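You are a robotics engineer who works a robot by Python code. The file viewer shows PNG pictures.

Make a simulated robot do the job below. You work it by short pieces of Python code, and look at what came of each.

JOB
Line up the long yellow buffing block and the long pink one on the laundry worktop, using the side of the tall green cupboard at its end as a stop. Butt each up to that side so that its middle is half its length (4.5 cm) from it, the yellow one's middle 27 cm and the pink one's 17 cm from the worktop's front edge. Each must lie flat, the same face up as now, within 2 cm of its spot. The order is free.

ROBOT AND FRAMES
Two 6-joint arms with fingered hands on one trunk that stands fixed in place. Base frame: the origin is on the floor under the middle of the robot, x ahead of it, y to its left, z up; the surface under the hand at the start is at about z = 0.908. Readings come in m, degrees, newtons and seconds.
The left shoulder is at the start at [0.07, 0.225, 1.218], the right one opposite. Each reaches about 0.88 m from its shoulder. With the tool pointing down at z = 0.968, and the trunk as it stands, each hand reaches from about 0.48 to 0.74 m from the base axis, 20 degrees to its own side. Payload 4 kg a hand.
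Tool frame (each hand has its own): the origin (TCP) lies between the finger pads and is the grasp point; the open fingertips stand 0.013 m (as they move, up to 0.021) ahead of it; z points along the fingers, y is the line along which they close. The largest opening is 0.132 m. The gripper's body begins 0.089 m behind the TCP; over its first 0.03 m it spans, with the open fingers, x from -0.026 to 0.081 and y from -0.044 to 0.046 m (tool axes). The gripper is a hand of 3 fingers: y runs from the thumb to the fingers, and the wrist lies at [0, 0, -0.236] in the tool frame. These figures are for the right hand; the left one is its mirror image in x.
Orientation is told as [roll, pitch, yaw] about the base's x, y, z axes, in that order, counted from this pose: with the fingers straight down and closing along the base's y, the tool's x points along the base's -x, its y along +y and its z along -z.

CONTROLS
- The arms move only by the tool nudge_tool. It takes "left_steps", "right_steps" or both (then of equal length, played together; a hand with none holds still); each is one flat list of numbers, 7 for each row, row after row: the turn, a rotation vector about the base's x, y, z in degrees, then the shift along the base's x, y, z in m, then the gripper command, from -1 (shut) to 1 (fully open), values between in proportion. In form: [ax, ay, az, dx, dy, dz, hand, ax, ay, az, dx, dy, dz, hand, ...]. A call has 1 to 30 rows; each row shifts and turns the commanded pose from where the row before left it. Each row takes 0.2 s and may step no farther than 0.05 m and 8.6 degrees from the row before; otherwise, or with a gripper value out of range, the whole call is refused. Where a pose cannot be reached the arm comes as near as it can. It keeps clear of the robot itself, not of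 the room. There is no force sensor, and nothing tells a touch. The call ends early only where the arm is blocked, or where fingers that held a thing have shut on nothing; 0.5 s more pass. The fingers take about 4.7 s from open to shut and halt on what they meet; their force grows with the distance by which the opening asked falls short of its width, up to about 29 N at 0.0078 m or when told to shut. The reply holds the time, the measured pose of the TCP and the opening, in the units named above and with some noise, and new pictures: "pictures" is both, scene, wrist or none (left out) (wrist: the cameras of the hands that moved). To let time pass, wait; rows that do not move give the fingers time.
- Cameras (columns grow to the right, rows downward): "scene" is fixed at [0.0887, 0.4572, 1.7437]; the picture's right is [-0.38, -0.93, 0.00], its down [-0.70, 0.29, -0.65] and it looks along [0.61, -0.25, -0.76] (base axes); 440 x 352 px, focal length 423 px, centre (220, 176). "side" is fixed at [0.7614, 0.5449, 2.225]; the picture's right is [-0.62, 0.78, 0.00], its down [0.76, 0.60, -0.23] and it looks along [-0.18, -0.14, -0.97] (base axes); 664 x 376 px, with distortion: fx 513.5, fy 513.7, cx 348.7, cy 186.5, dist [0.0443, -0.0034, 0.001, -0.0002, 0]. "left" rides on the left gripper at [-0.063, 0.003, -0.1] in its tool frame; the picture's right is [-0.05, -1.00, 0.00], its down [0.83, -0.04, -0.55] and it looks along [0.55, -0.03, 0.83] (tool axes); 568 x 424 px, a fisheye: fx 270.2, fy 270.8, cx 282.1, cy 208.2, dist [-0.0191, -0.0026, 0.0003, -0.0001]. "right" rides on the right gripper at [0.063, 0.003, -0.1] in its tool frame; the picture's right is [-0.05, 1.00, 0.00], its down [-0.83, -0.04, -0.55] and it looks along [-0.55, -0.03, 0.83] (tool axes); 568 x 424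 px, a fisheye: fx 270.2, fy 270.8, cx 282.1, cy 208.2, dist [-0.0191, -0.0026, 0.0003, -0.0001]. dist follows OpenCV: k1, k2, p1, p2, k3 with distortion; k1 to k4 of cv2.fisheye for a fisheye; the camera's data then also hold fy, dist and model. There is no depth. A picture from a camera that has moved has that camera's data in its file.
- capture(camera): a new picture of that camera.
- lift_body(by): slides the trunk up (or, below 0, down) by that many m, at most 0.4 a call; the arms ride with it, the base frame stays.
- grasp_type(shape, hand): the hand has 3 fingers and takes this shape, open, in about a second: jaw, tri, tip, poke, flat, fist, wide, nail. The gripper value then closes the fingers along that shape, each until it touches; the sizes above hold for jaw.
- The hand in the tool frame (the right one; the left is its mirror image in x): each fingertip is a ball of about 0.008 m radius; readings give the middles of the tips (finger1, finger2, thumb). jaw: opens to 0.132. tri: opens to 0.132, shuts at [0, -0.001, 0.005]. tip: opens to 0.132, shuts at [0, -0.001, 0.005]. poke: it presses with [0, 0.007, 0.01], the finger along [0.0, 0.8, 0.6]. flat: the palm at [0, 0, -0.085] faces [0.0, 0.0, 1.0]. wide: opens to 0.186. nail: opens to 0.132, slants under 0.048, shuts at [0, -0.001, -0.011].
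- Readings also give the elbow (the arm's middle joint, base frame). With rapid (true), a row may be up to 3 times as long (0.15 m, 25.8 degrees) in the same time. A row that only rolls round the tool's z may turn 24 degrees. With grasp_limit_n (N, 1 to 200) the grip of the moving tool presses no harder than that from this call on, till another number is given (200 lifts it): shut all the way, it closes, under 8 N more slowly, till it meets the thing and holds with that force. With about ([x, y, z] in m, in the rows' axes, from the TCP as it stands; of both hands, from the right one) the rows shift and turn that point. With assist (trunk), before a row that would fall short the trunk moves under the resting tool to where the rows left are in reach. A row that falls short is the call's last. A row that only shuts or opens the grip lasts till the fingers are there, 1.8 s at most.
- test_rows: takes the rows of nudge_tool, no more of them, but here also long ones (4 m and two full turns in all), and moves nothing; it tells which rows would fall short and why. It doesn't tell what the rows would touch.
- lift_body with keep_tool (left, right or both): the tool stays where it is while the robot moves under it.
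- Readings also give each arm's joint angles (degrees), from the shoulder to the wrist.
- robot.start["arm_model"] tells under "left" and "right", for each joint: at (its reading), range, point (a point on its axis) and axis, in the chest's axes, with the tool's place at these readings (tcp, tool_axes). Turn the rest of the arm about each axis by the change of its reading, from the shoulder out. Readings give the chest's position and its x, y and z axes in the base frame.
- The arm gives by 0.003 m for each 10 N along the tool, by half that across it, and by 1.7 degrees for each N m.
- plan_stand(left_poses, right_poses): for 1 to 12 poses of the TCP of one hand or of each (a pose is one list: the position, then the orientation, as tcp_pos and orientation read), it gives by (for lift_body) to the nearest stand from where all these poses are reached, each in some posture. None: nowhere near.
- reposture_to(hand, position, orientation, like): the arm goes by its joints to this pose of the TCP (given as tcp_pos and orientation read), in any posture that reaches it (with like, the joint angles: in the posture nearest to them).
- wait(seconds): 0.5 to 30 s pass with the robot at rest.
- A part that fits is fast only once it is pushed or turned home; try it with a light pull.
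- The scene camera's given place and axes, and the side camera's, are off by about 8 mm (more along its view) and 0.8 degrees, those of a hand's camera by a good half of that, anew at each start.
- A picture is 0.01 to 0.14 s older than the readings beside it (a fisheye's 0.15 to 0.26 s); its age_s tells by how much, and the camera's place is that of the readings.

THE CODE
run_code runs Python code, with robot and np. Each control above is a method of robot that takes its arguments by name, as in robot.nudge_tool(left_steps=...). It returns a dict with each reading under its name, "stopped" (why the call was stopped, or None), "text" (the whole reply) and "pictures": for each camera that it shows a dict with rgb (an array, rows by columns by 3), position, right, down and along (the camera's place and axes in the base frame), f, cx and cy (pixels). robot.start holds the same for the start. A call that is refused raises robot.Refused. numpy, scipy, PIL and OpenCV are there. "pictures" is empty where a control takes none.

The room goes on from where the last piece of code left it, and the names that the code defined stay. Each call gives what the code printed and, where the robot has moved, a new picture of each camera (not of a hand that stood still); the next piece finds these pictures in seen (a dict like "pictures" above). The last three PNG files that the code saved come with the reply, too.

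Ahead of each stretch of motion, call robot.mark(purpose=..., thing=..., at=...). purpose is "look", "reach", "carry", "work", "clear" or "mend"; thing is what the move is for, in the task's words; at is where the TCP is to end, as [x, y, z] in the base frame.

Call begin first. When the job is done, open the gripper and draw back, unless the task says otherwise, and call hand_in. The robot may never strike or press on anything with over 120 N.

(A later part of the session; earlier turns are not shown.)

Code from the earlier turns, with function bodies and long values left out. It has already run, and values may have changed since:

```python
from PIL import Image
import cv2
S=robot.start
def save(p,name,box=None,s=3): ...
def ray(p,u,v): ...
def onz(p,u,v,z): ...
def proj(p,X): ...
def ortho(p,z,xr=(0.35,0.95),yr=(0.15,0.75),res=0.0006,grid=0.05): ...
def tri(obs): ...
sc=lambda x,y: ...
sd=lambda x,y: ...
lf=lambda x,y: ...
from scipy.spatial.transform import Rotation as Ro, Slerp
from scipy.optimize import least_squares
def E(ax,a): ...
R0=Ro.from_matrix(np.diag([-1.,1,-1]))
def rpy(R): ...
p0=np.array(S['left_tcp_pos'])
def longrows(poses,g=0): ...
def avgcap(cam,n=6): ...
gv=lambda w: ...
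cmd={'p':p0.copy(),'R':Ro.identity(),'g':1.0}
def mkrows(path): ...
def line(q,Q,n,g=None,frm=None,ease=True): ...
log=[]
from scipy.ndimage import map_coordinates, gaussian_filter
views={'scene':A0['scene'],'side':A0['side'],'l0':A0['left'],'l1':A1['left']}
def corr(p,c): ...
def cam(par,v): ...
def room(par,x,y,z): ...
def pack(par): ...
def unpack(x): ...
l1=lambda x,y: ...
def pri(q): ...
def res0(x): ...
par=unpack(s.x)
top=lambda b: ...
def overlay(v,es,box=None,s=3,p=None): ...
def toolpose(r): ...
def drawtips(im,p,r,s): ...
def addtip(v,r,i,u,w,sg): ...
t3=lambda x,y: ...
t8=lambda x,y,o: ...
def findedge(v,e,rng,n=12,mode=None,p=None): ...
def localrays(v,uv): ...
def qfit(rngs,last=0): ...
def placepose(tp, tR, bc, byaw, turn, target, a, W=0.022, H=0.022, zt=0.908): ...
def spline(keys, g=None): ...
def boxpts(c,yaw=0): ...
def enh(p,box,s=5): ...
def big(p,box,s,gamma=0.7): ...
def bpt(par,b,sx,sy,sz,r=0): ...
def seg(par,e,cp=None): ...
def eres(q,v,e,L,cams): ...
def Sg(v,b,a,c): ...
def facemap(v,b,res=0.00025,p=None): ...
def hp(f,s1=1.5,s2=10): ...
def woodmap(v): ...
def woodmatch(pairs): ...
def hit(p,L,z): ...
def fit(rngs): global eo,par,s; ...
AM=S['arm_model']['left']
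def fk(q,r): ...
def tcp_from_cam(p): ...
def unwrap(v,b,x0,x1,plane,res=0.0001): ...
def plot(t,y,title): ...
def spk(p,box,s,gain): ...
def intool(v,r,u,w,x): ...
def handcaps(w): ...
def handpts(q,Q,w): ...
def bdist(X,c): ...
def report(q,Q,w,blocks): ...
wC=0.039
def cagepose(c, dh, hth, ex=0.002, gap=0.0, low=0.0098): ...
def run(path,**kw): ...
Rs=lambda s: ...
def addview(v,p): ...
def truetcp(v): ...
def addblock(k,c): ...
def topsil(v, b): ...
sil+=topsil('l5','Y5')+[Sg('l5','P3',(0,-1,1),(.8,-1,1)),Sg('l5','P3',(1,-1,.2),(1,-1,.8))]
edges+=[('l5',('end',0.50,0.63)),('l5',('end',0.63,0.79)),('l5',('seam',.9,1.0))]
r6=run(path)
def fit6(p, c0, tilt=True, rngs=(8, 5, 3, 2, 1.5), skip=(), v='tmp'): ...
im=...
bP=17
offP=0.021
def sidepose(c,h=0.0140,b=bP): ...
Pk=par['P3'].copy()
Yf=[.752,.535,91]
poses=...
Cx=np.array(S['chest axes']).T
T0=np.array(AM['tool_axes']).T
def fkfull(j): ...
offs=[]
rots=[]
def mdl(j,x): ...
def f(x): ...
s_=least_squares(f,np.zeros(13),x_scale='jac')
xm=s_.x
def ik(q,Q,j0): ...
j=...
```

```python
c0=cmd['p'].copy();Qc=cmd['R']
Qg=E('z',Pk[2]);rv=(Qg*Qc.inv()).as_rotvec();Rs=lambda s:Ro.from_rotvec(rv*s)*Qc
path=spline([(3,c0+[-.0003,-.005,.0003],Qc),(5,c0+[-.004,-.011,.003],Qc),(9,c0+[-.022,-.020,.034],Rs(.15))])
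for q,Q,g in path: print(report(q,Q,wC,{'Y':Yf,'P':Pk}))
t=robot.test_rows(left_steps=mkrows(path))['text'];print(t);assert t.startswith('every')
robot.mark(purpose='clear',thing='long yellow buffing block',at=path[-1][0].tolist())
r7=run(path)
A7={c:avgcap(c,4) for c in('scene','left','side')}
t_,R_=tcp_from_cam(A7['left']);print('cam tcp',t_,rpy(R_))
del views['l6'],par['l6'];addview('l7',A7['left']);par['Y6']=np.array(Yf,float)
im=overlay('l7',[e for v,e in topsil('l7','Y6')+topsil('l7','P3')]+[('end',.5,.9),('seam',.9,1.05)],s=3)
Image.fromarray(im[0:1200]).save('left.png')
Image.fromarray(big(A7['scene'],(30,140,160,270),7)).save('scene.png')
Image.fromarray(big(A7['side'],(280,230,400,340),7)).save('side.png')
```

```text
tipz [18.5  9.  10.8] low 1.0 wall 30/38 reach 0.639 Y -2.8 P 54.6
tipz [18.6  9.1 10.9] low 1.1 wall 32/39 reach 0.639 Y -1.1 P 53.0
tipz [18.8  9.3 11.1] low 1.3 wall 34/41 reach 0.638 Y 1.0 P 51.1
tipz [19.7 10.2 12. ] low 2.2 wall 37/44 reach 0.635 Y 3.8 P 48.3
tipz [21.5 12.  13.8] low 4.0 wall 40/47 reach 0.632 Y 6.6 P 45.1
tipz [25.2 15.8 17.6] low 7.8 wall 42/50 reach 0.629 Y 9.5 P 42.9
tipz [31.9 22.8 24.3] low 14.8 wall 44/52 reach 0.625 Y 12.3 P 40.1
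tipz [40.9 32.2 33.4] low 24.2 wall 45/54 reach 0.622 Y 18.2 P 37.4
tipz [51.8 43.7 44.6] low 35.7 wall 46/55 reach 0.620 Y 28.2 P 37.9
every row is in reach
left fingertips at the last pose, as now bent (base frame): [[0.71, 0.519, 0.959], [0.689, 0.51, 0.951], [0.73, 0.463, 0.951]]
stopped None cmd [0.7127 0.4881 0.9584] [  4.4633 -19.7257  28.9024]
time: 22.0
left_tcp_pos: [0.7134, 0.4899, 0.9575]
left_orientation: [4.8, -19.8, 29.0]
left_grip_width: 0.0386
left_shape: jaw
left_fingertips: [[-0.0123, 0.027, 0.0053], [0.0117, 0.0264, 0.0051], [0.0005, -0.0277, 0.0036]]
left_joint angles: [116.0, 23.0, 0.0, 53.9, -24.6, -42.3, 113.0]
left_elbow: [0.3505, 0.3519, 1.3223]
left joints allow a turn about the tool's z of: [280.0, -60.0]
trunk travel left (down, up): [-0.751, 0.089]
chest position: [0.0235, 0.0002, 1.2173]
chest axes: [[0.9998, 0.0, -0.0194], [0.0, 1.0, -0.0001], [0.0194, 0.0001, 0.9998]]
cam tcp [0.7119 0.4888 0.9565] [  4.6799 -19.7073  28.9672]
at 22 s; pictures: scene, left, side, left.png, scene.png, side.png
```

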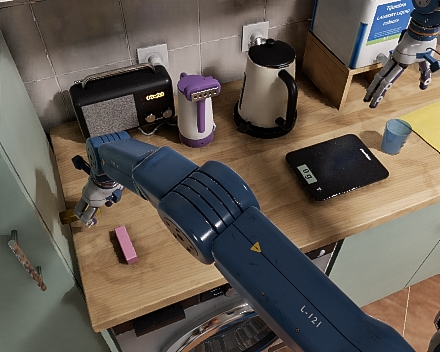

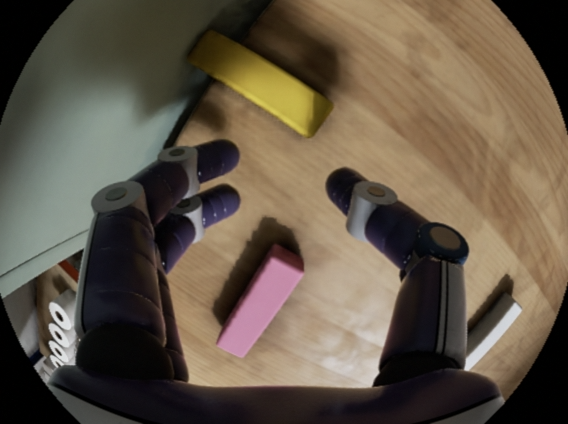

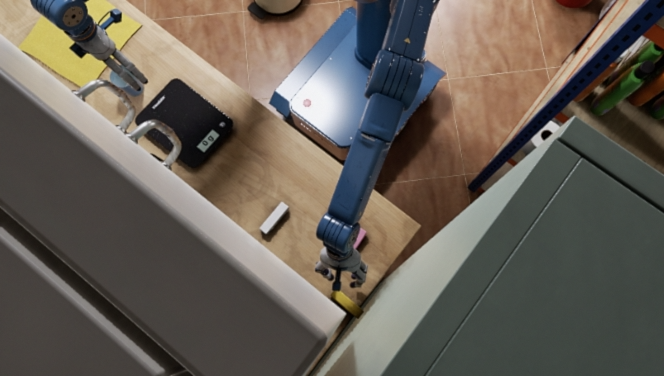

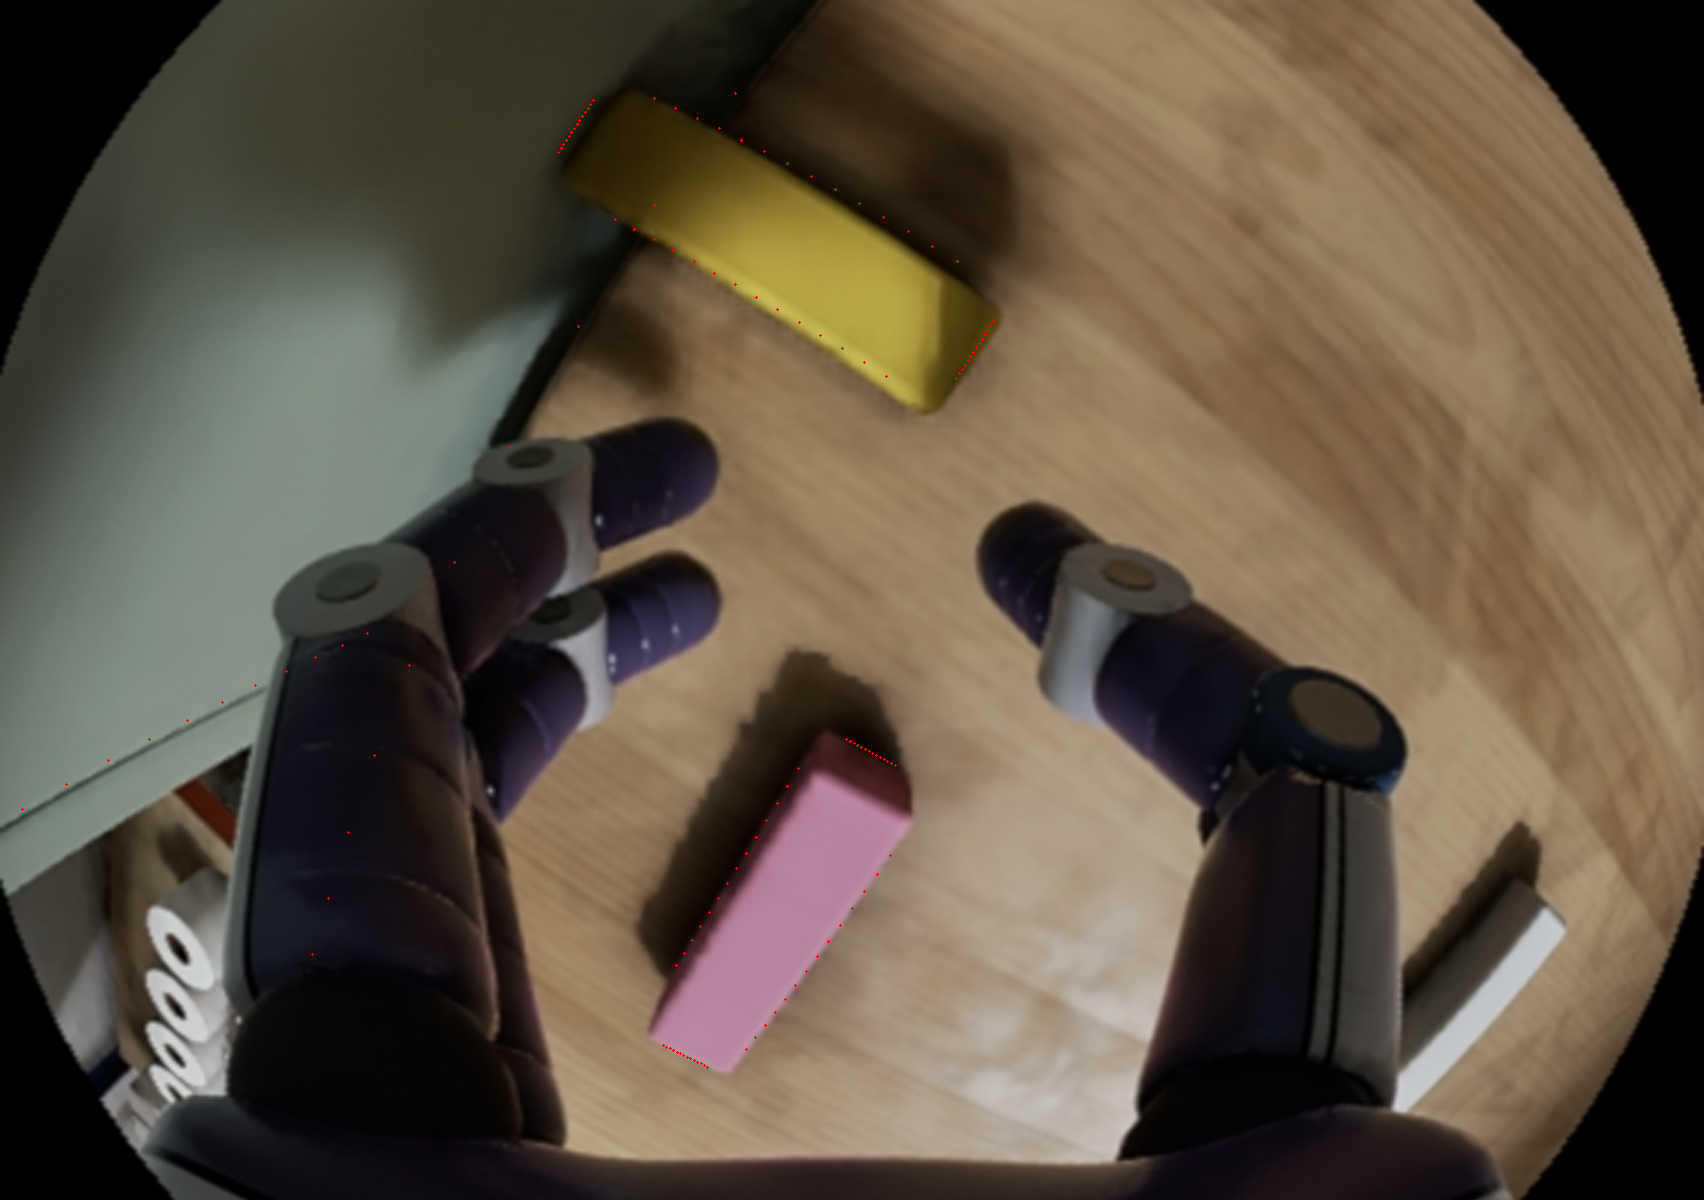

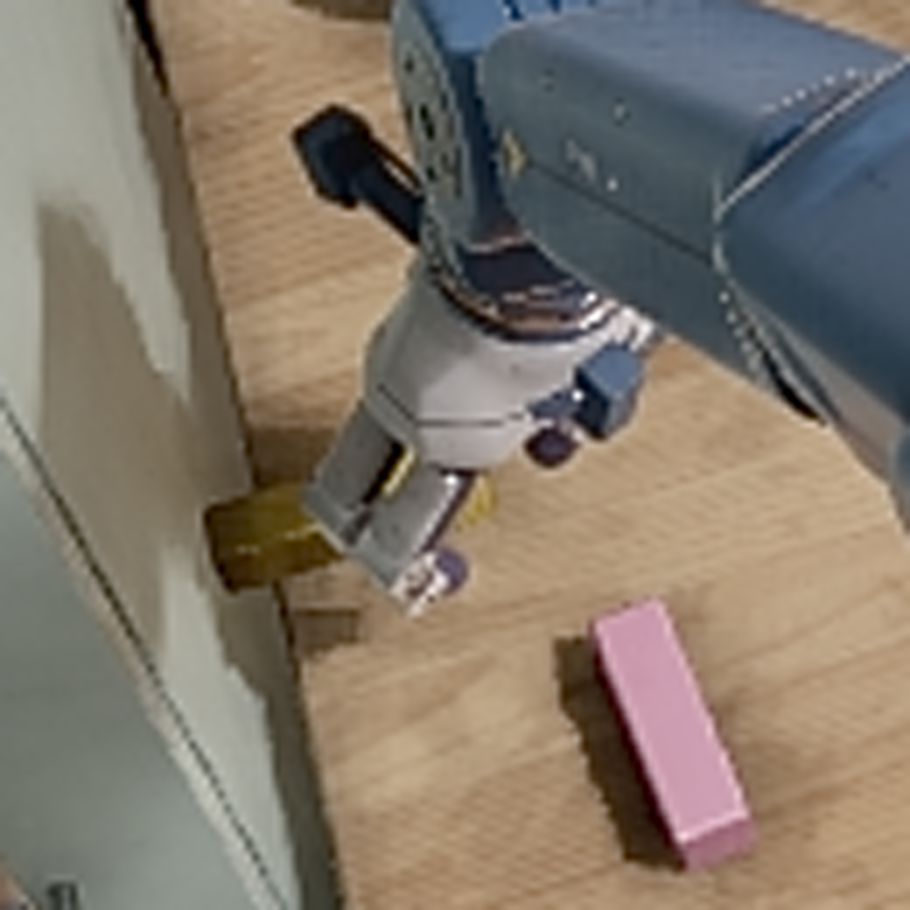

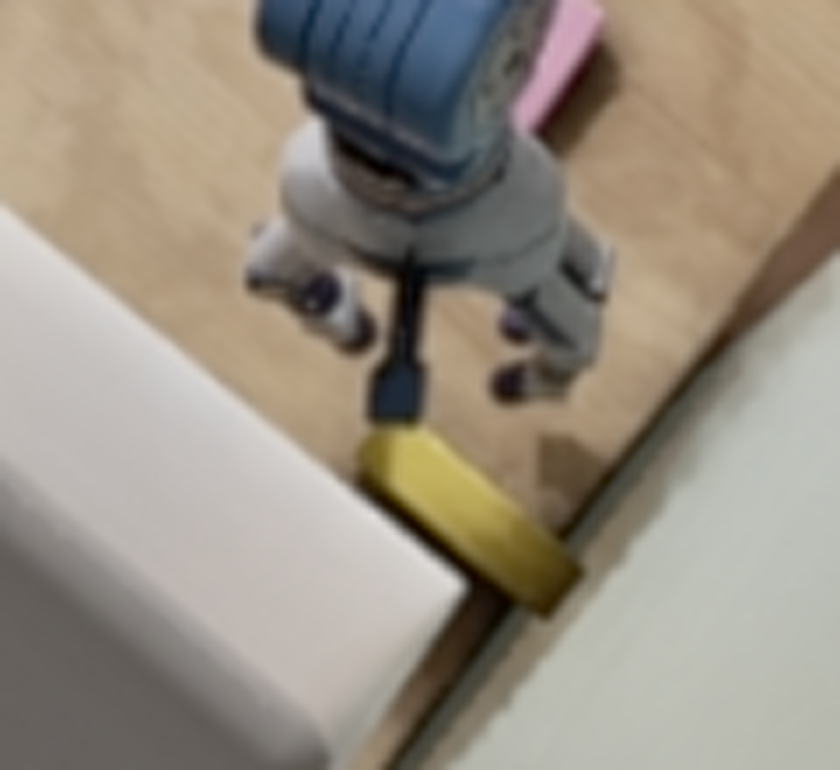

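```python
par['Y6']=np.array([.7512,.534,89.]);sil+=topsil('l7','Y6')+topsil('l7','P3')[1:]+[Sg('l7','W',(1,-.7,1),(1,.7,1)),Sg('l7','W',(-.5,-1,1),(.8,-1,1))]
edges+=[('l7',('seam',.91,1.03)),('l7',('door',.91,1.0)),('l7',('end',.695,.735)),('l7',('end',.77,.795))]
qfit([4,2,1.5],9)
t,R=truetcp('l7');print(t,rpy(R))
p=cam(par,'l7');p=dict(p,rgb=(255*(p['rgbf']/255)**.55).astype(np.uint8))
Image.fromarray(ortho(p,0.927,(0.71,0.79),(0.475,0.605),0.0001,0.005)).save('o.png')
```

```text
scene [-0.0006  0.003   0.0144 -0.5376  0.3474  0.0136] +- [0.0017 0.0012 0.0015 0.0668 0.1061 0.093 ]
side [ 0.0044  0.0005 -0.0018  0.0505 -0.0391  0.1406] +- [0.0025 0.0022 0.0019 0.0965 0.1092 0.1171]
left [ 0.0003  0.0054 -0.0001 -0.0353  0.207  -0.2468] +- [0.0003 0.0003 0.0005 0.0746 0.0892 0.1064]
l0 [ 0.0003  0.0005 -0.0001  0.2022 -0.016  -0.0109] +- [0.0004 0.0004 0.0004 0.0751 0.0689 0.0658]
l1 [-0.0007 -0.0002  0.0009 -0.0208  0.073   0.0675] +- [0.0004 0.0004 0.0003 0.0758 0.0754 0.0653]
Y [0.5987 0.3258 0.0762] +- [0.0004 0.0004 0.2866]
P [ 0.6277  0.4542 -0.0117] +- [0.0005 0.0004 0.2818]
W [ 0.7007  0.2554 -0.1448] +- [0.0004 0.0004 0.2755]
dim [0.0237 0.0222] +- [0.0001 0.0002]
tab [ 0.9073  0.4806  0.5634 -0.0094] +- [0.0005 0.0006 0.0005 0.1264]
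cup [0.6177 0.5814 0.6006 0.    ] +- [0.0006 0.0006 0.0006 0.0004]
l2 [ 0.0001  0.0001 -0.0008  0.0162 -0.0968 -0.1367] +- [0.0004 0.0004 0.0003 0.0754 0.0781 0.0651]
l3 [ 0.0015  0.0008  0.001  -0.1109  0.9447 -0.4065] +- [0.0004 0.0004 0.0004 0.0947 0.0879 0.0709]
Y3 [ 0.6902  0.3985 83.0626] +- [0.0004 0.0004 0.2291]
P3 [0.6283 0.4562 3.9326] +- [0.0005 0.0004 0.2275]
Y2 [0.598  0.3259 0.168 ] +- [0.0004 0.0004 0.32  ]
dim3 [0.0238 0.0225] +- [0.0001 0.0003]
r [0.003] +- [0.0003]
l4 [ 0.0007  0.0003 -0.0008  0.0378 -0.1634 -0.0502] +- [0.0004 0.0004 0.0003 0.1149 0.0796 0.0828]
Y5 [ 0.7467  0.4798 89.2245] +- [0.0006 0.0005 0.2535]
l5 [ 0.0006  0.0003  0.0015 -0.1163  0.1316  0.1452] +- [0.0005 0.0005 0.0004 0.1272 0.1118 0.1131]
Y6 [ 0.7518  0.5347 88.9183] +- [0.0006 0.0005 0.3198]
l7 [-0.0001 -0.0012 -0.0011 -0.0765  0.0939 -0.1842] +- [0.0005 0.0004 0.0004 0.101  0.0973 0.081 ]
l7 ('s', 'Y6', (-0.8, 1, 0), (0.8, 1, 0), 'l7') 0.55 0.38
l7 ('s', 'Y6', (-0.8, -1, 1), (0.8, -1, 1), 'l7') -0.45 0.28
l7 ('s', 'Y6', (1, -0.7, 1), (1, 0.7, 1), 'l7') 0.31 1.36
l7 ('s', 'Y6', (-1, -0.7, 1), (-1, 0.7, 1), 'l7') -0.06 0.10
l7 ('s', 'P3', (-0.8, -1, 1), (0.8, -1, 1), 'l7') 0.05 0.22
l7 ('s', 'P3', (1, -0.7, 0), (1, 0.7, 0), 'l7') 0.44 0.35
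l7 ('s', 'P3', (-1, -0.7, 1), (-1, 0.7, 1), 'l7') -0.06 0.08
l7 ('s', 'W', (1, -0.7, 1), (1, 0.7, 1), 'l7') -0.47 0.09
l7 ('s', 'W', (-0.5, -1, 1), (0.8, -1, 1), 'l7') 0.03 0.15

[0.713  0.4894 0.9572] [  4.6246 -19.6463  29.1911]
at 22 s; pictures: o.png
```

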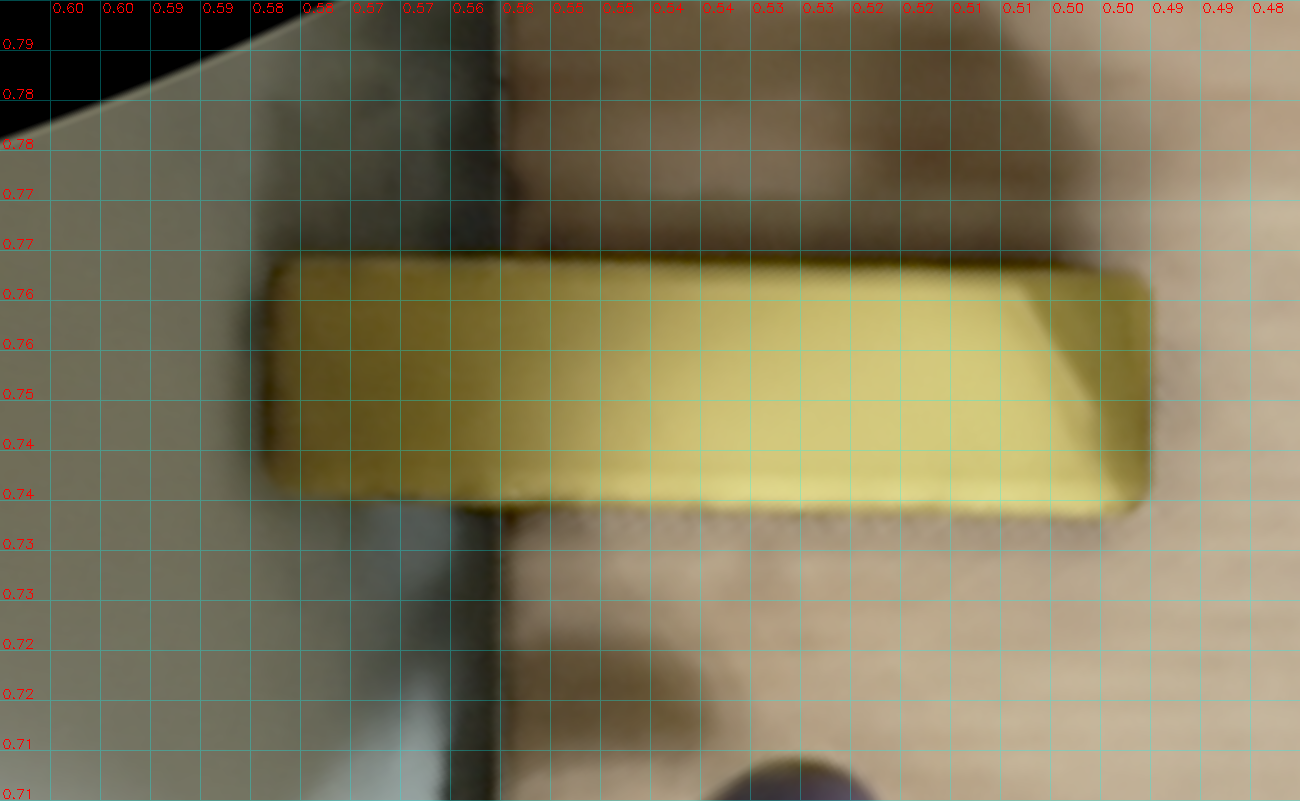

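```python
Pk=par['P3'].copy();Yf=par['Y6'].copy();offP=0.012
def sidepose(c,h=0.0135,b=0,off=None):
    off=offP if off is None else off
    Q=E('z',c[2])*E('y',b);m=np.array([c[0],c[1],0.908+h])+E('z',c[2]).apply([off,0,0])
    return m-(Q*R0).apply([0,-0.0005,0.005]),Q
qg,Qg=sidepose(Pk,0.0125)
rv=(Qg*cmd['R'].inv()).as_rotvec();Rs=lambda s:Ro.from_rotvec(rv*s)*cmd['R']
path=spline([(4,np.array([0.668,0.468,0.960]),Rs(.55)),(7,qg+[0.003,0.001,0.027],Rs(.93)),(9,qg+[0,0,.011],Qg),(11,qg,Qg)])
for q,Q,g in path:
    print(report(q,Q,wC,{'Y':Yf,'P':Pk}));X,rr=handpts(q,Q,wC);assert (bdist(X,Pk)-rr).min()>0.005
path+=[(qg,Qg,gv(0.0252))]
# the turn that follows
def turnpath(c0,n=22):
    out=[]
    for i in range(1,n+1):
        s=i/n;s=0.6*s+0.4*(3*s*s-2*s**3);yaw=c0[2]+(-90-c0[2])*s;a=np.pi/2*s
        c=[c0[0]+(0.6506-c0[0])*(1-np.cos(a)),c0[1]+0.045*np.sin(a),yaw]
        out.append(sidepose(c,0.0125+0.0015*s,15*s)+(gv(0.0252),))
    return out
for q,Q,g in turnpath(Pk)[::3]: print(report(q,Q,0.025,{'Y':Yf}))
t=robot.test_rows(left_steps=longrows([(cmd['p'],cmd['R'])]+[k[:2] for k in path+turnpath(Pk)[1::2]]+[sidepose([.6506,.538,-90],.014,15)]))['text'];print(t);assert t.startswith('every')
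robot.mark(purpose='reach',thing='long pink buffing block',at=qg.tolist())
r8=run(path)
A8={c:avgcap(c,4) for c in('scene','left')}
t_,R_=tcp_from_cam(A8['left']);print('cam tcp',t_,rpy(R_))
addview('l8',A8['left']);addblock('P8',Pk)
im=overlay('l8',[e for v,e in topsil('l8','P8')]+[('end',.5,.9),('seam',.9,1.05),('front',.2,.56)],s=3)
Image.fromarray(im[0:1200]).save('left.png')
Image.fromarray(big(A8['scene'],(40,150,180,280),7)).save('scene.png')
```

```text
tipz [52.  45.1 45.4] low 37.1 wall 49/61 reach 0.615 Y 39.1 P 31.6
tipz [51.8 46.  46. ] low 38.0 wall 52/66 reach 0.612 Y 49.7 P 27.9
tipz [51.1 46.4 46.3] low 38.3 wall 55/69 reach 0.610 Y 57.2 P 20.0
tipz [50.3 46.7 46.5] low 38.5 wall 57/69 reach 0.609 Y 64.2 P 17.5
tipz [48.2 45.8 45.8] low 37.8 wall 60/68 reach 0.610 Y 71.0 P 17.9
tipz [44.5 43.2 43.6] low 35.2 wall 62/67 reach 0.612 Y 77.1 P 17.4
tipz [40.1 39.5 40.2] low 31.5 wall 63/67 reach 0.614 Y 80.3 P 15.7
tipz [32.3 32.1 33.1] low 24.1 wall 64/66 reach 0.616 Y 80.7 P 11.1
tipz [23.5 23.5 24.5] low 15.5 wall 64/66 reach 0.617 Y 80.7 P 8.1
tipz [17.4 17.4 18.4] low 9.4 wall 64/66 reach 0.618 Y 80.7 P 8.0
tipz [12.5 12.5 13.5] low 4.5 wall 64/66 reach 0.618 Y 80.5 P 8.0
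tipz [12.5 12.6 13.5] low 4.5 wall 67/67 reach 0.621 Y 78.0
tipz [12.3 13.2 13.7] low 4.3 wall 60/56 reach 0.629 Y 70.7
tipz [12.  13.8 13.9] low 4.0 wall 55/46 reach 0.638 Y 61.8
tipz [11.8 14.6 14.2] low 3.8 wall 54/45 reach 0.643 Y 52.8
tipz [11.5 15.3 14.4] low 3.5 wall 57/52 reach 0.643 Y 45.9
tipz [11.3 16.  14.6] low 3.3 wall 64/59 reach 0.637 Y 42.2
tipz [11.1 16.6 14.8] low 3.1 wall 70/69 reach 0.628 Y 42.6
tipz [10.9 17.1 15. ] low 2.9 wall 74/79 reach 0.618 Y 43.8
every row is in reach
left fingertips at the last pose, as now bent (base frame): [[0.678, 0.515, 0.919], [0.678, 0.538, 0.925], [0.623, 0.526, 0.922]]
stopped None cmd [0.6402 0.4575 0.9255] [0.     0.     3.9326]
time: 25.6
left_tcp_pos: [0.6402, 0.4568, 0.9255]
left_orientation: [0.1, -0.1, 3.9]
left_grip_width: 0.025
left_shape: jaw
left_fingertips: [[-0.0115, 0.0197, 0.0054], [0.012, 0.0184, 0.0052], [-0.0001, -0.0193, 0.003]]
left_joint angles: [115.0, 25.9, 0.0, 54.5, -12.2, -57.7, 76.6]
left_elbow: [0.3457, 0.367, 1.3112]
left joints allow a turn about the tool's z of: [240.0, -90.0]
trunk travel left (down, up): [-0.751, 0.089]
chest position: [0.0233, 0.0001, 1.2173]
chest axes: [[0.9998, 0.0, -0.0192], [0.0, 1.0, 0.0], [0.0192, 0.0, 0.9998]]
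cam tcp [0.641  0.4573 0.9256] [ 0.0941 -0.0312  3.9443]
at 26 s; pictures: scene, left, side, left.png, scene.png
```

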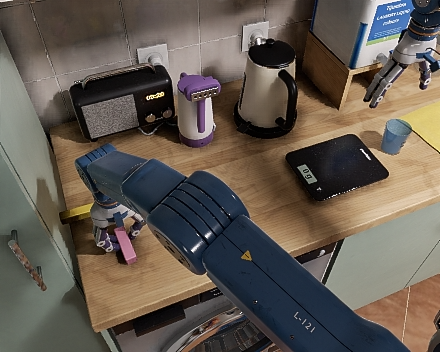

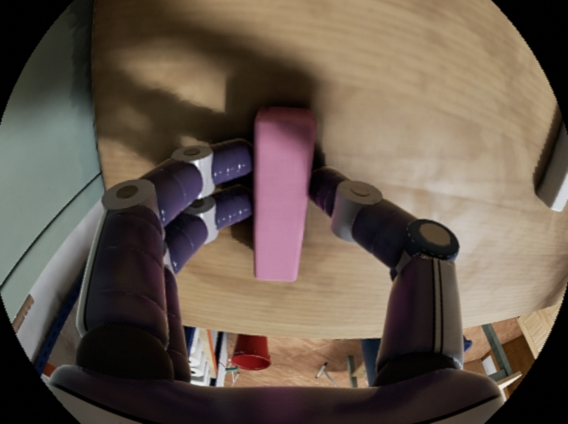

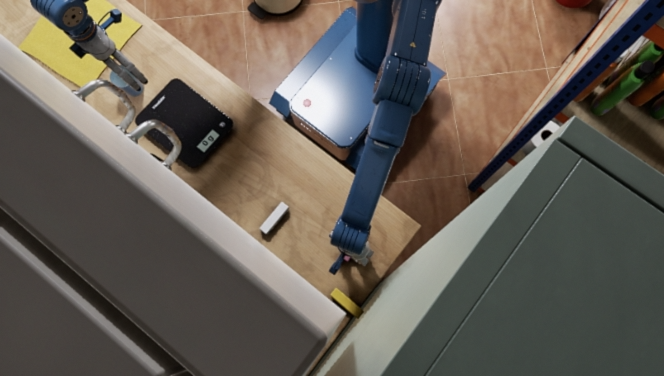

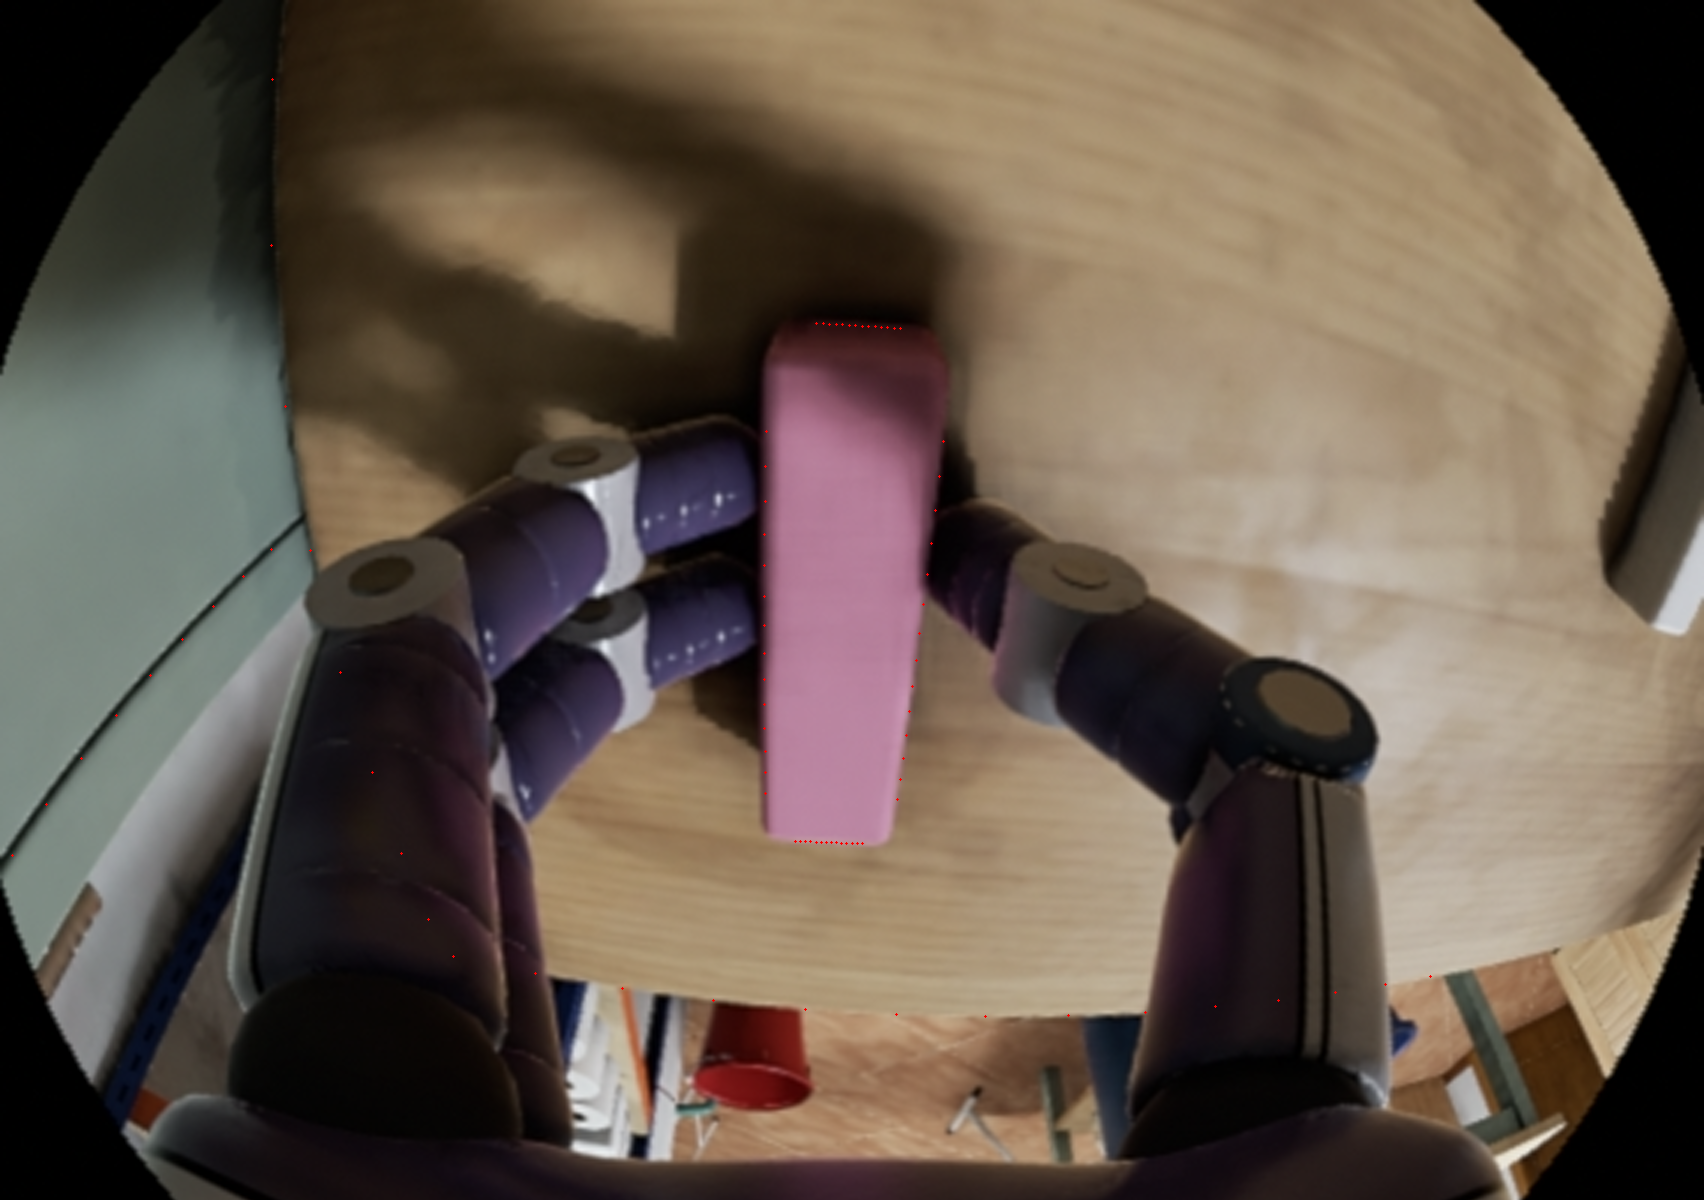

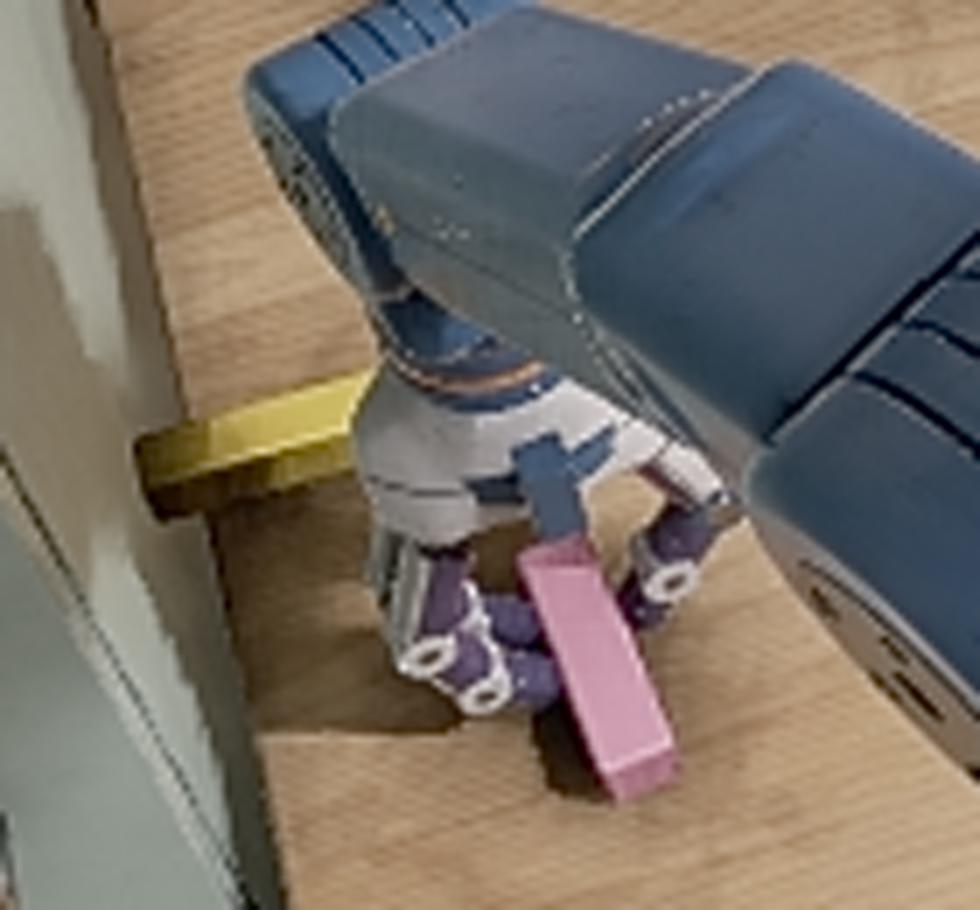

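```python
def turnpath(c0,n=22):
    out=[]
    for i in range(1,n+1):
        s=i/n;s=0.6*s+0.4*(3*s*s-2*s**3);yaw=c0[2]+(-90-c0[2])*s;a=np.pi/2*s
        c=[c0[0]+(0.6506-c0[0])*(1-np.cos(a)),c0[1]+0.034*np.sin(a),yaw]
        out.append(sidepose(c,0.0125+0.0012*s,15*s)+(gv(0.0252),))
    return out
path=turnpath(Pk)
t=robot.test_rows(left_steps=mkrows(path))['text'];print(t);assert t.startswith('every')
robot.mark(purpose='work',thing='long pink buffing block',at=path[-1][0].tolist())
r9=run(path)
A9={c:avgcap(c,4) for c in('scene','left')}
t_,R_=tcp_from_cam(A9['left']);print('cam tcp',t_,rpy(R_))
del views['l8'],par['l8'],par['P8']
addview('l9',A9['left']);addblock('P9',[.6506,Pk[1]+.034,-90])
im=overlay('l9',[e for v,e in topsil('l9','P9')+topsil('l9','Y6')]+[('end',.5,.9),('seam',.9,1.05),('front',.2,.56)],s=3)
Image.fromarray(im[0:1200]).save('left.png')
Image.fromarray(big(A9['scene'],(40,150,180,280),7)).save('scene.png')
```

```text
every row is in reach
left fingertips at the last pose, as now bent (base frame): [[0.67, 0.467, 0.918], [0.67, 0.491, 0.925], [0.632, 0.478, 0.923]]
stopped None cmd [0.6511 0.4769 0.9265] [  0.  15. -90.]
time: 30.5
left_tcp_pos: [0.6516, 0.4775, 0.9253]
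left_orientation: [-0.2, 14.4, -90.0]
left_grip_width: 0.0225
left_shape: jaw
left_fingertips: [[-0.0127, 0.0196, 0.0052], [0.0122, 0.0198, 0.0058], [0.0003, -0.0199, 0.0041]]
left_joint angles: [114.1, 21.6, 0.0, 55.5, -27.3, -54.1, -4.4]
left_elbow: [0.3528, 0.3427, 1.3132]
left joints allow a turn about the tool's z of: [160.0, -180.0]
trunk travel left (down, up): [-0.751, 0.089]
chest position: [0.0232, 0.0, 1.2173]
chest axes: [[0.9998, 0.0, -0.0191], [0.0, 1.0, 0.0001], [0.0191, -0.0001, 0.9998]]
cam tcp [0.6512 0.4774 0.9262] [ -0.0127  14.4225 -89.9558]
at 31 s; pictures: scene, left, side, left.png, scene.png
```

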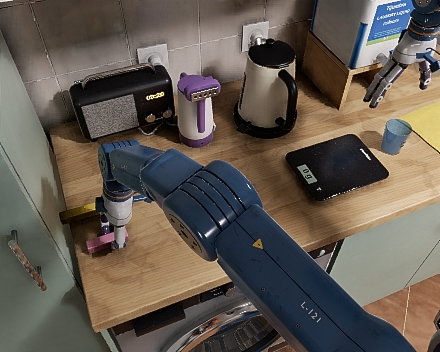

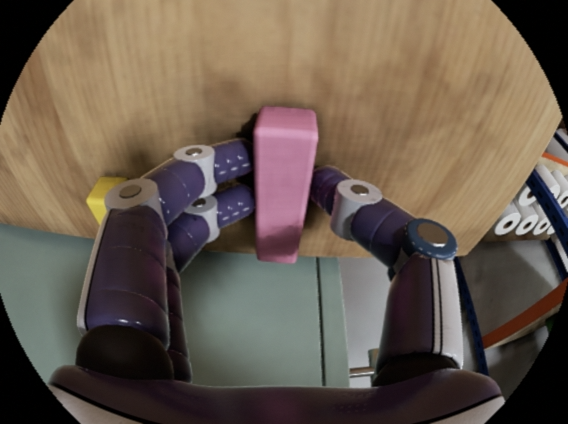

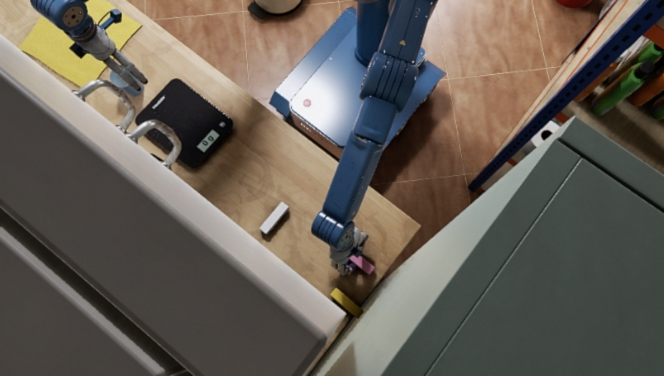

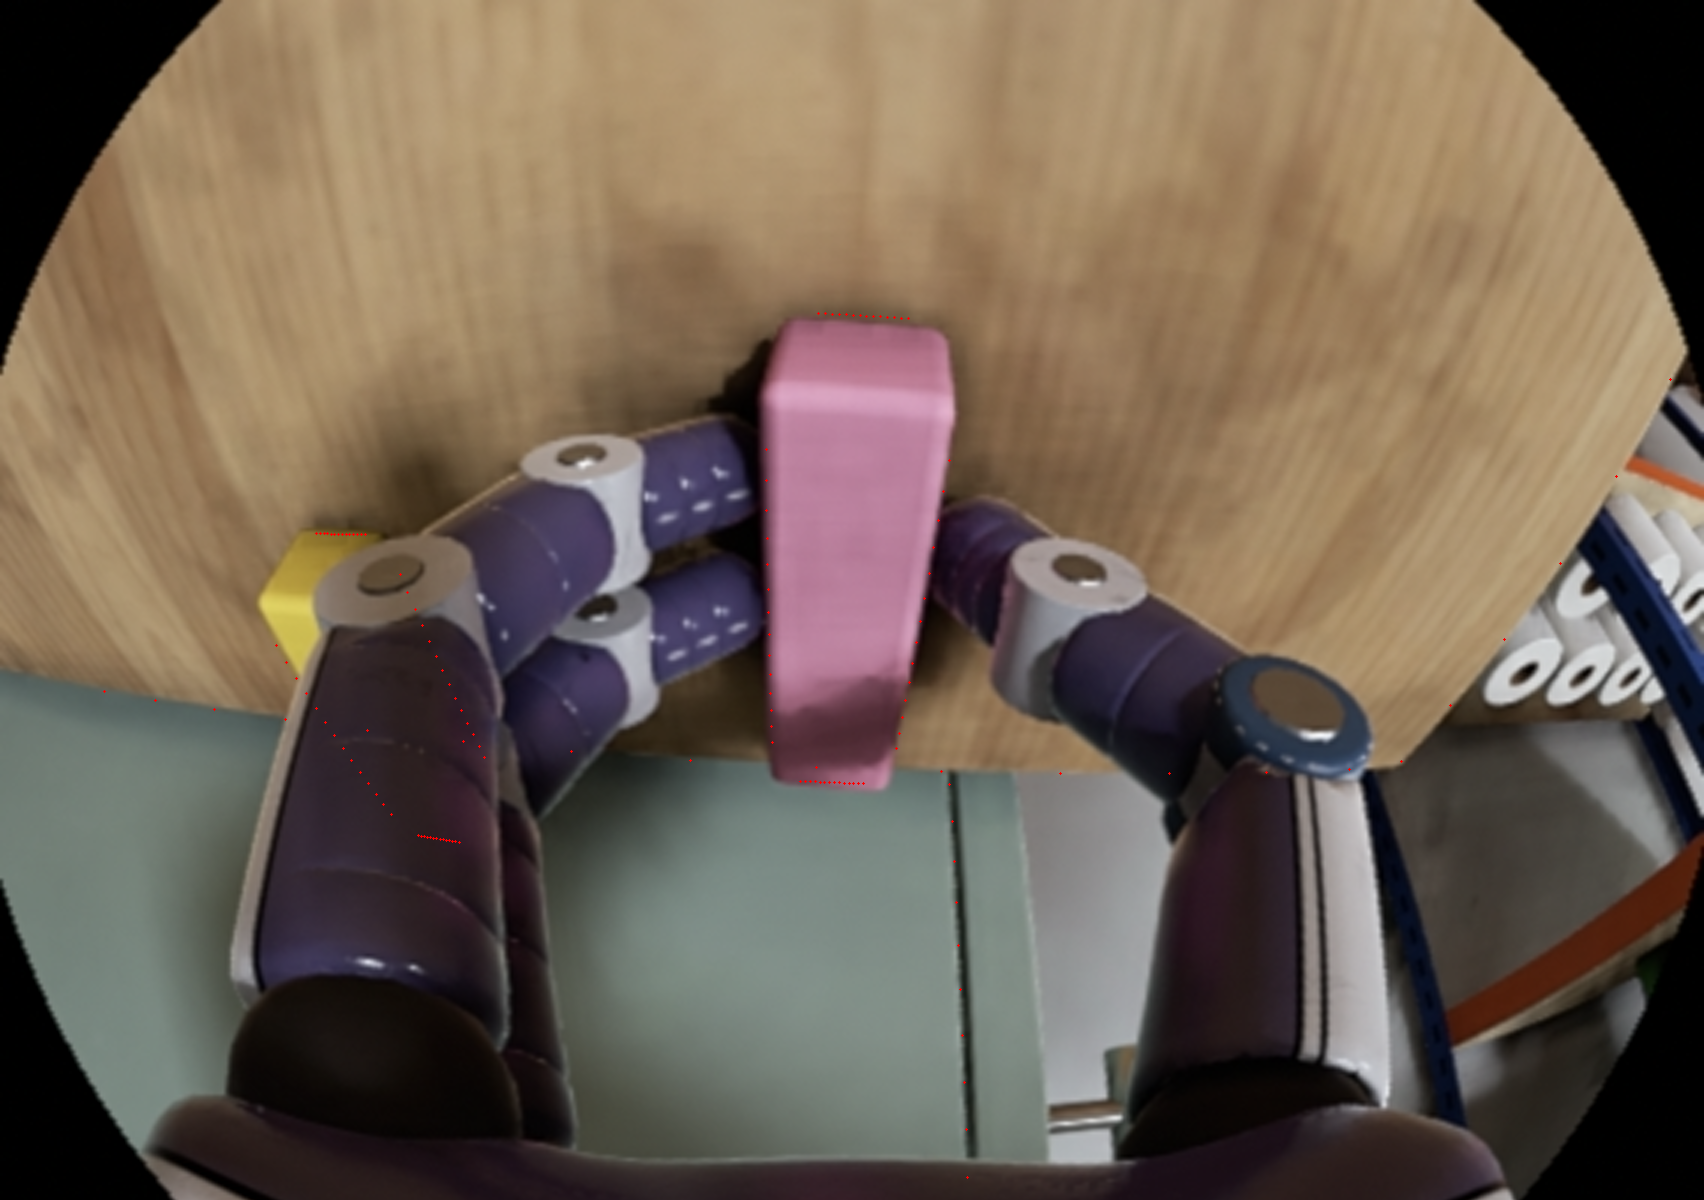

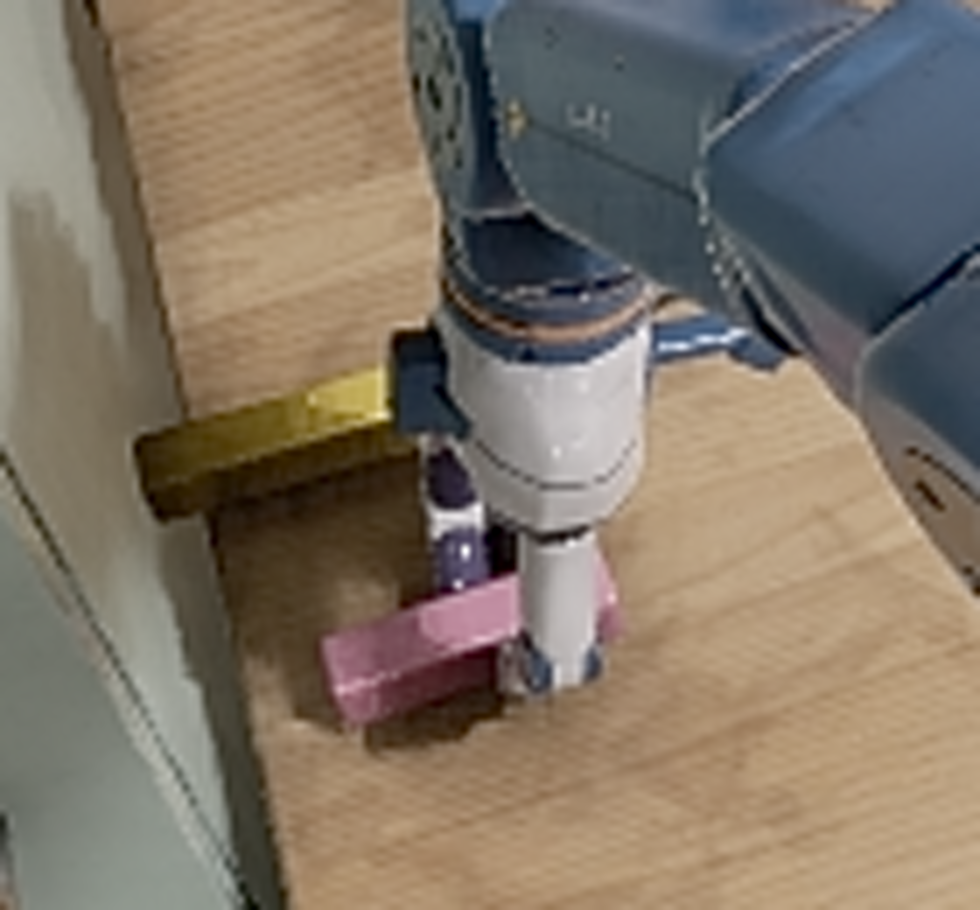

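```python
sil+=topsil('l9','P9')+[Sg('l9','Y6',(-1,-.7,0),(-1,.3,0))]
edges+=[('l9',('seam',.90,1.0)),('l9',('door',.90,.98)),('l9',('end',.56,.62)),('l9',('end',.81,.90)),('l9',('front',.45,.55))]
qfit([3,1.5],5)
t_,R_=truetcp('l9');c=par['P9'];print(t_,rpy(R_),c)
assert abs(c[1]-0.491)<0.003 and abs(c[0]-0.651)<0.003 and abs(c[2]+90)<2
dy=(par['Y6'][1]+0.0003)-c[1]+0.0007;dx=par['tab'][1]+0.17-c[0];print(dx,dy)
c0=cmd['p'].copy();Qc=cmd['R'];g=gv(0.0215)
path=[(c0,Qc,g)]+spline([(1,c0+[0,.003,0],Qc),(6,c0+[dx,dy-.007,0],Qc),(9,c0+[dx,dy,0],Qc)],g)
print(report(*path[-1][:2],0.022,{'Y':Yf}))
t=robot.test_rows(left_steps=mkrows(path))['text'];print(t);assert t.startswith('every')
robot.mark(purpose='work',thing='long pink buffing block',at=path[-1][0].tolist())
r10=run(path,grasp_limit_n=4)
A10={c:avgcap(c,4) for c in('scene','left','side')}
t_,R_=tcp_from_cam(A10['left']);print('cam tcp',t_,rpy(R_))
addview('l10',A10['left']);addblock('P10',[.6506,.535,-90])
im=overlay('l10',[e for v,e in topsil('l10','P10')+topsil('l10','Y6')]+[('end',.5,.9),('seam',.9,1.05),('front',.2,.56)],s=3)
Image.fromarray(im[0:1200]).save('left.png')
Image.fromarray(big(A10['scene'],(30,150,160,280),7)).save('scene.png')
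Image.fromarray(big(A10['side'],(290,230,410,340),7)).save('side.png')
```

```text
scene [-0.0005  0.0031  0.0148 -0.5353  0.3418 -0.0143] +- [0.0017 0.0012 0.0014 0.0666 0.1041 0.0888]
side [ 0.0039  0.0008 -0.0009  0.0692 -0.0263  0.1047] +- [0.0025 0.0022 0.0018 0.0958 0.1088 0.1118]
left [ 0.0003  0.0054  0.0001 -0.053   0.2278 -0.2839] +- [0.0003 0.0003 0.0004 0.07   0.0875 0.1003]
l0 [ 0.0003  0.0005 -0.0001  0.2147 -0.0125 -0.0006] +- [0.0004 0.0004 0.0004 0.0718 0.0675 0.0618]
l1 [-0.0006 -0.0001  0.0008 -0.0077  0.0851  0.0845] +- [0.0003 0.0004 0.0003 0.0728 0.0732 0.0613]
Y [0.5986 0.3257 0.1223] +- [0.0004 0.0004 0.2852]
P [0.6275 0.4539 0.073 ] +- [0.0004 0.0004 0.2785]
W [ 0.7006  0.2554 -0.1457] +- [0.0004 0.0004 0.2735]
dim [0.0236 0.0223] +- [0.0001 0.0002]
tab [ 0.9073  0.4806  0.563  -0.0116] +- [0.0005 0.0006 0.0005 0.1204]
cup [ 0.6173  0.5813  0.6003 -0.0002] +- [0.0005 0.0006 0.0005 0.0004]
l2 [ 0.0002  0.0002 -0.0008  0.0339 -0.0946 -0.1218] +- [0.0003 0.0004 0.0003 0.072  0.076  0.0609]
l3 [ 0.0017  0.0008  0.001  -0.0997  0.9583 -0.3859] +- [0.0004 0.0004 0.0004 0.0921 0.0863 0.0667]
Y3 [ 0.69    0.3985 83.0941] +- [0.0004 0.0004 0.2262]
P3 [0.6282 0.456  4.0062] +- [0.0004 0.0004 0.2249]
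Y2 [0.5979 0.3257 0.2147] +- [0.0004 0.0004 0.3235]
dim3 [0.0238 0.0225] +- [0.0001 0.0003]
r [0.0031] +- [0.0002]
l4 [ 0.0007  0.0005 -0.0008  0.0579 -0.1501 -0.0511] +- [0.0004 0.0004 0.0003 0.1123 0.0785 0.0805]
Y5 [ 0.7466  0.4797 89.2744] +- [0.0005 0.0005 0.2515]
l5 [ 0.0006  0.0004  0.0014 -0.1217  0.1444  0.1405] +- [0.0005 0.0005 0.0004 0.1268 0.1106 0.1128]
Y6 [ 0.7513  0.5347 89.0119] +- [0.0005 0.0005 0.3211]
l7 [-0.0002 -0.0012 -0.0009 -0.1615  0.1042 -0.2062] +- [0.0005 0.0004 0.0004 0.0995 0.0963 0.0779]
l9 [-0.0004  0.0002  0.0005 -0.0271 -0.0547 -0.0445] +- [0.0006 0.0005 0.0005 0.1175 0.119  0.0794]
P9 [  0.6513   0.4921 -90.0841] +- [0.0005 0.0004 0.2905]
l9 ('s', 'P9', (-0.8, 1, 1), (0.8, 1, 1), 'l9') 0.09 0.70
l9 ('s', 'P9', (-0.8, -1, 1), (0.8, -1, 1), 'l9') -0.12 0.35
l9 ('s', 'P9', (1, -0.7, 0), (1, 0.7, 0), 'l9') 0.13 0.21
l9 ('s', 'P9', (-1, -0.7, 1), (-1, 0.7, 1), 'l9') -0.38 0.28
l9 ('s', 'Y6', (-1, -0.7, 0), (-1, 0.3, 0), 'l9') 0.17 0.17

[0.6517 0.478  0.9261] [  0.0575  14.4537 -89.9491] [  0.6513   0.4921 -90.0841]
-0.000771575086297438 0.04362306356240649
tipz [10.6 16.8 14.7] low 2.6 wall 41/46 reach 0.629 Y 43.6
every row is in reach
left fingertips at the last pose, as now bent (base frame): [[0.67, 0.511, 0.919], [0.67, 0.534, 0.924], [0.63, 0.522, 0.922]]
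stopped None cmd [0.6503 0.5205 0.9265] [  0.  15. -90.]
time: 33.7
left_tcp_pos: [0.6521, 0.5214, 0.9264]
left_orientation: [-0.2, 14.4, -90.1]
left_grip_width: 0.0219
left_shape: jaw
left_fingertips: [[-0.0127, 0.0196, 0.0052], [0.0122, 0.0198, 0.0058], [-0.0006, -0.02, 0.0039]]
left_joint angles: [110.5, 25.1, 0.0, 47.3, -25.6, -57.1, -10.9]
left_elbow: [0.3516, 0.3616, 1.2908]
left joints allow a turn about the tool's z of: [160.0, -180.0]
trunk travel left (down, up): [-0.751, 0.089]
chest position: [0.0233, 0.0001, 1.2173]
chest axes: [[0.9998, 0.0, -0.0192], [0.0, 1.0, 0.0], [0.0192, 0.0, 0.9998]]
cam tcp [0.6502 0.5216 0.9263] [ -0.2004  14.4182 -90.1041]
at 34 s; pictures: scene, left, side, left.png, scene.png, side.png
```

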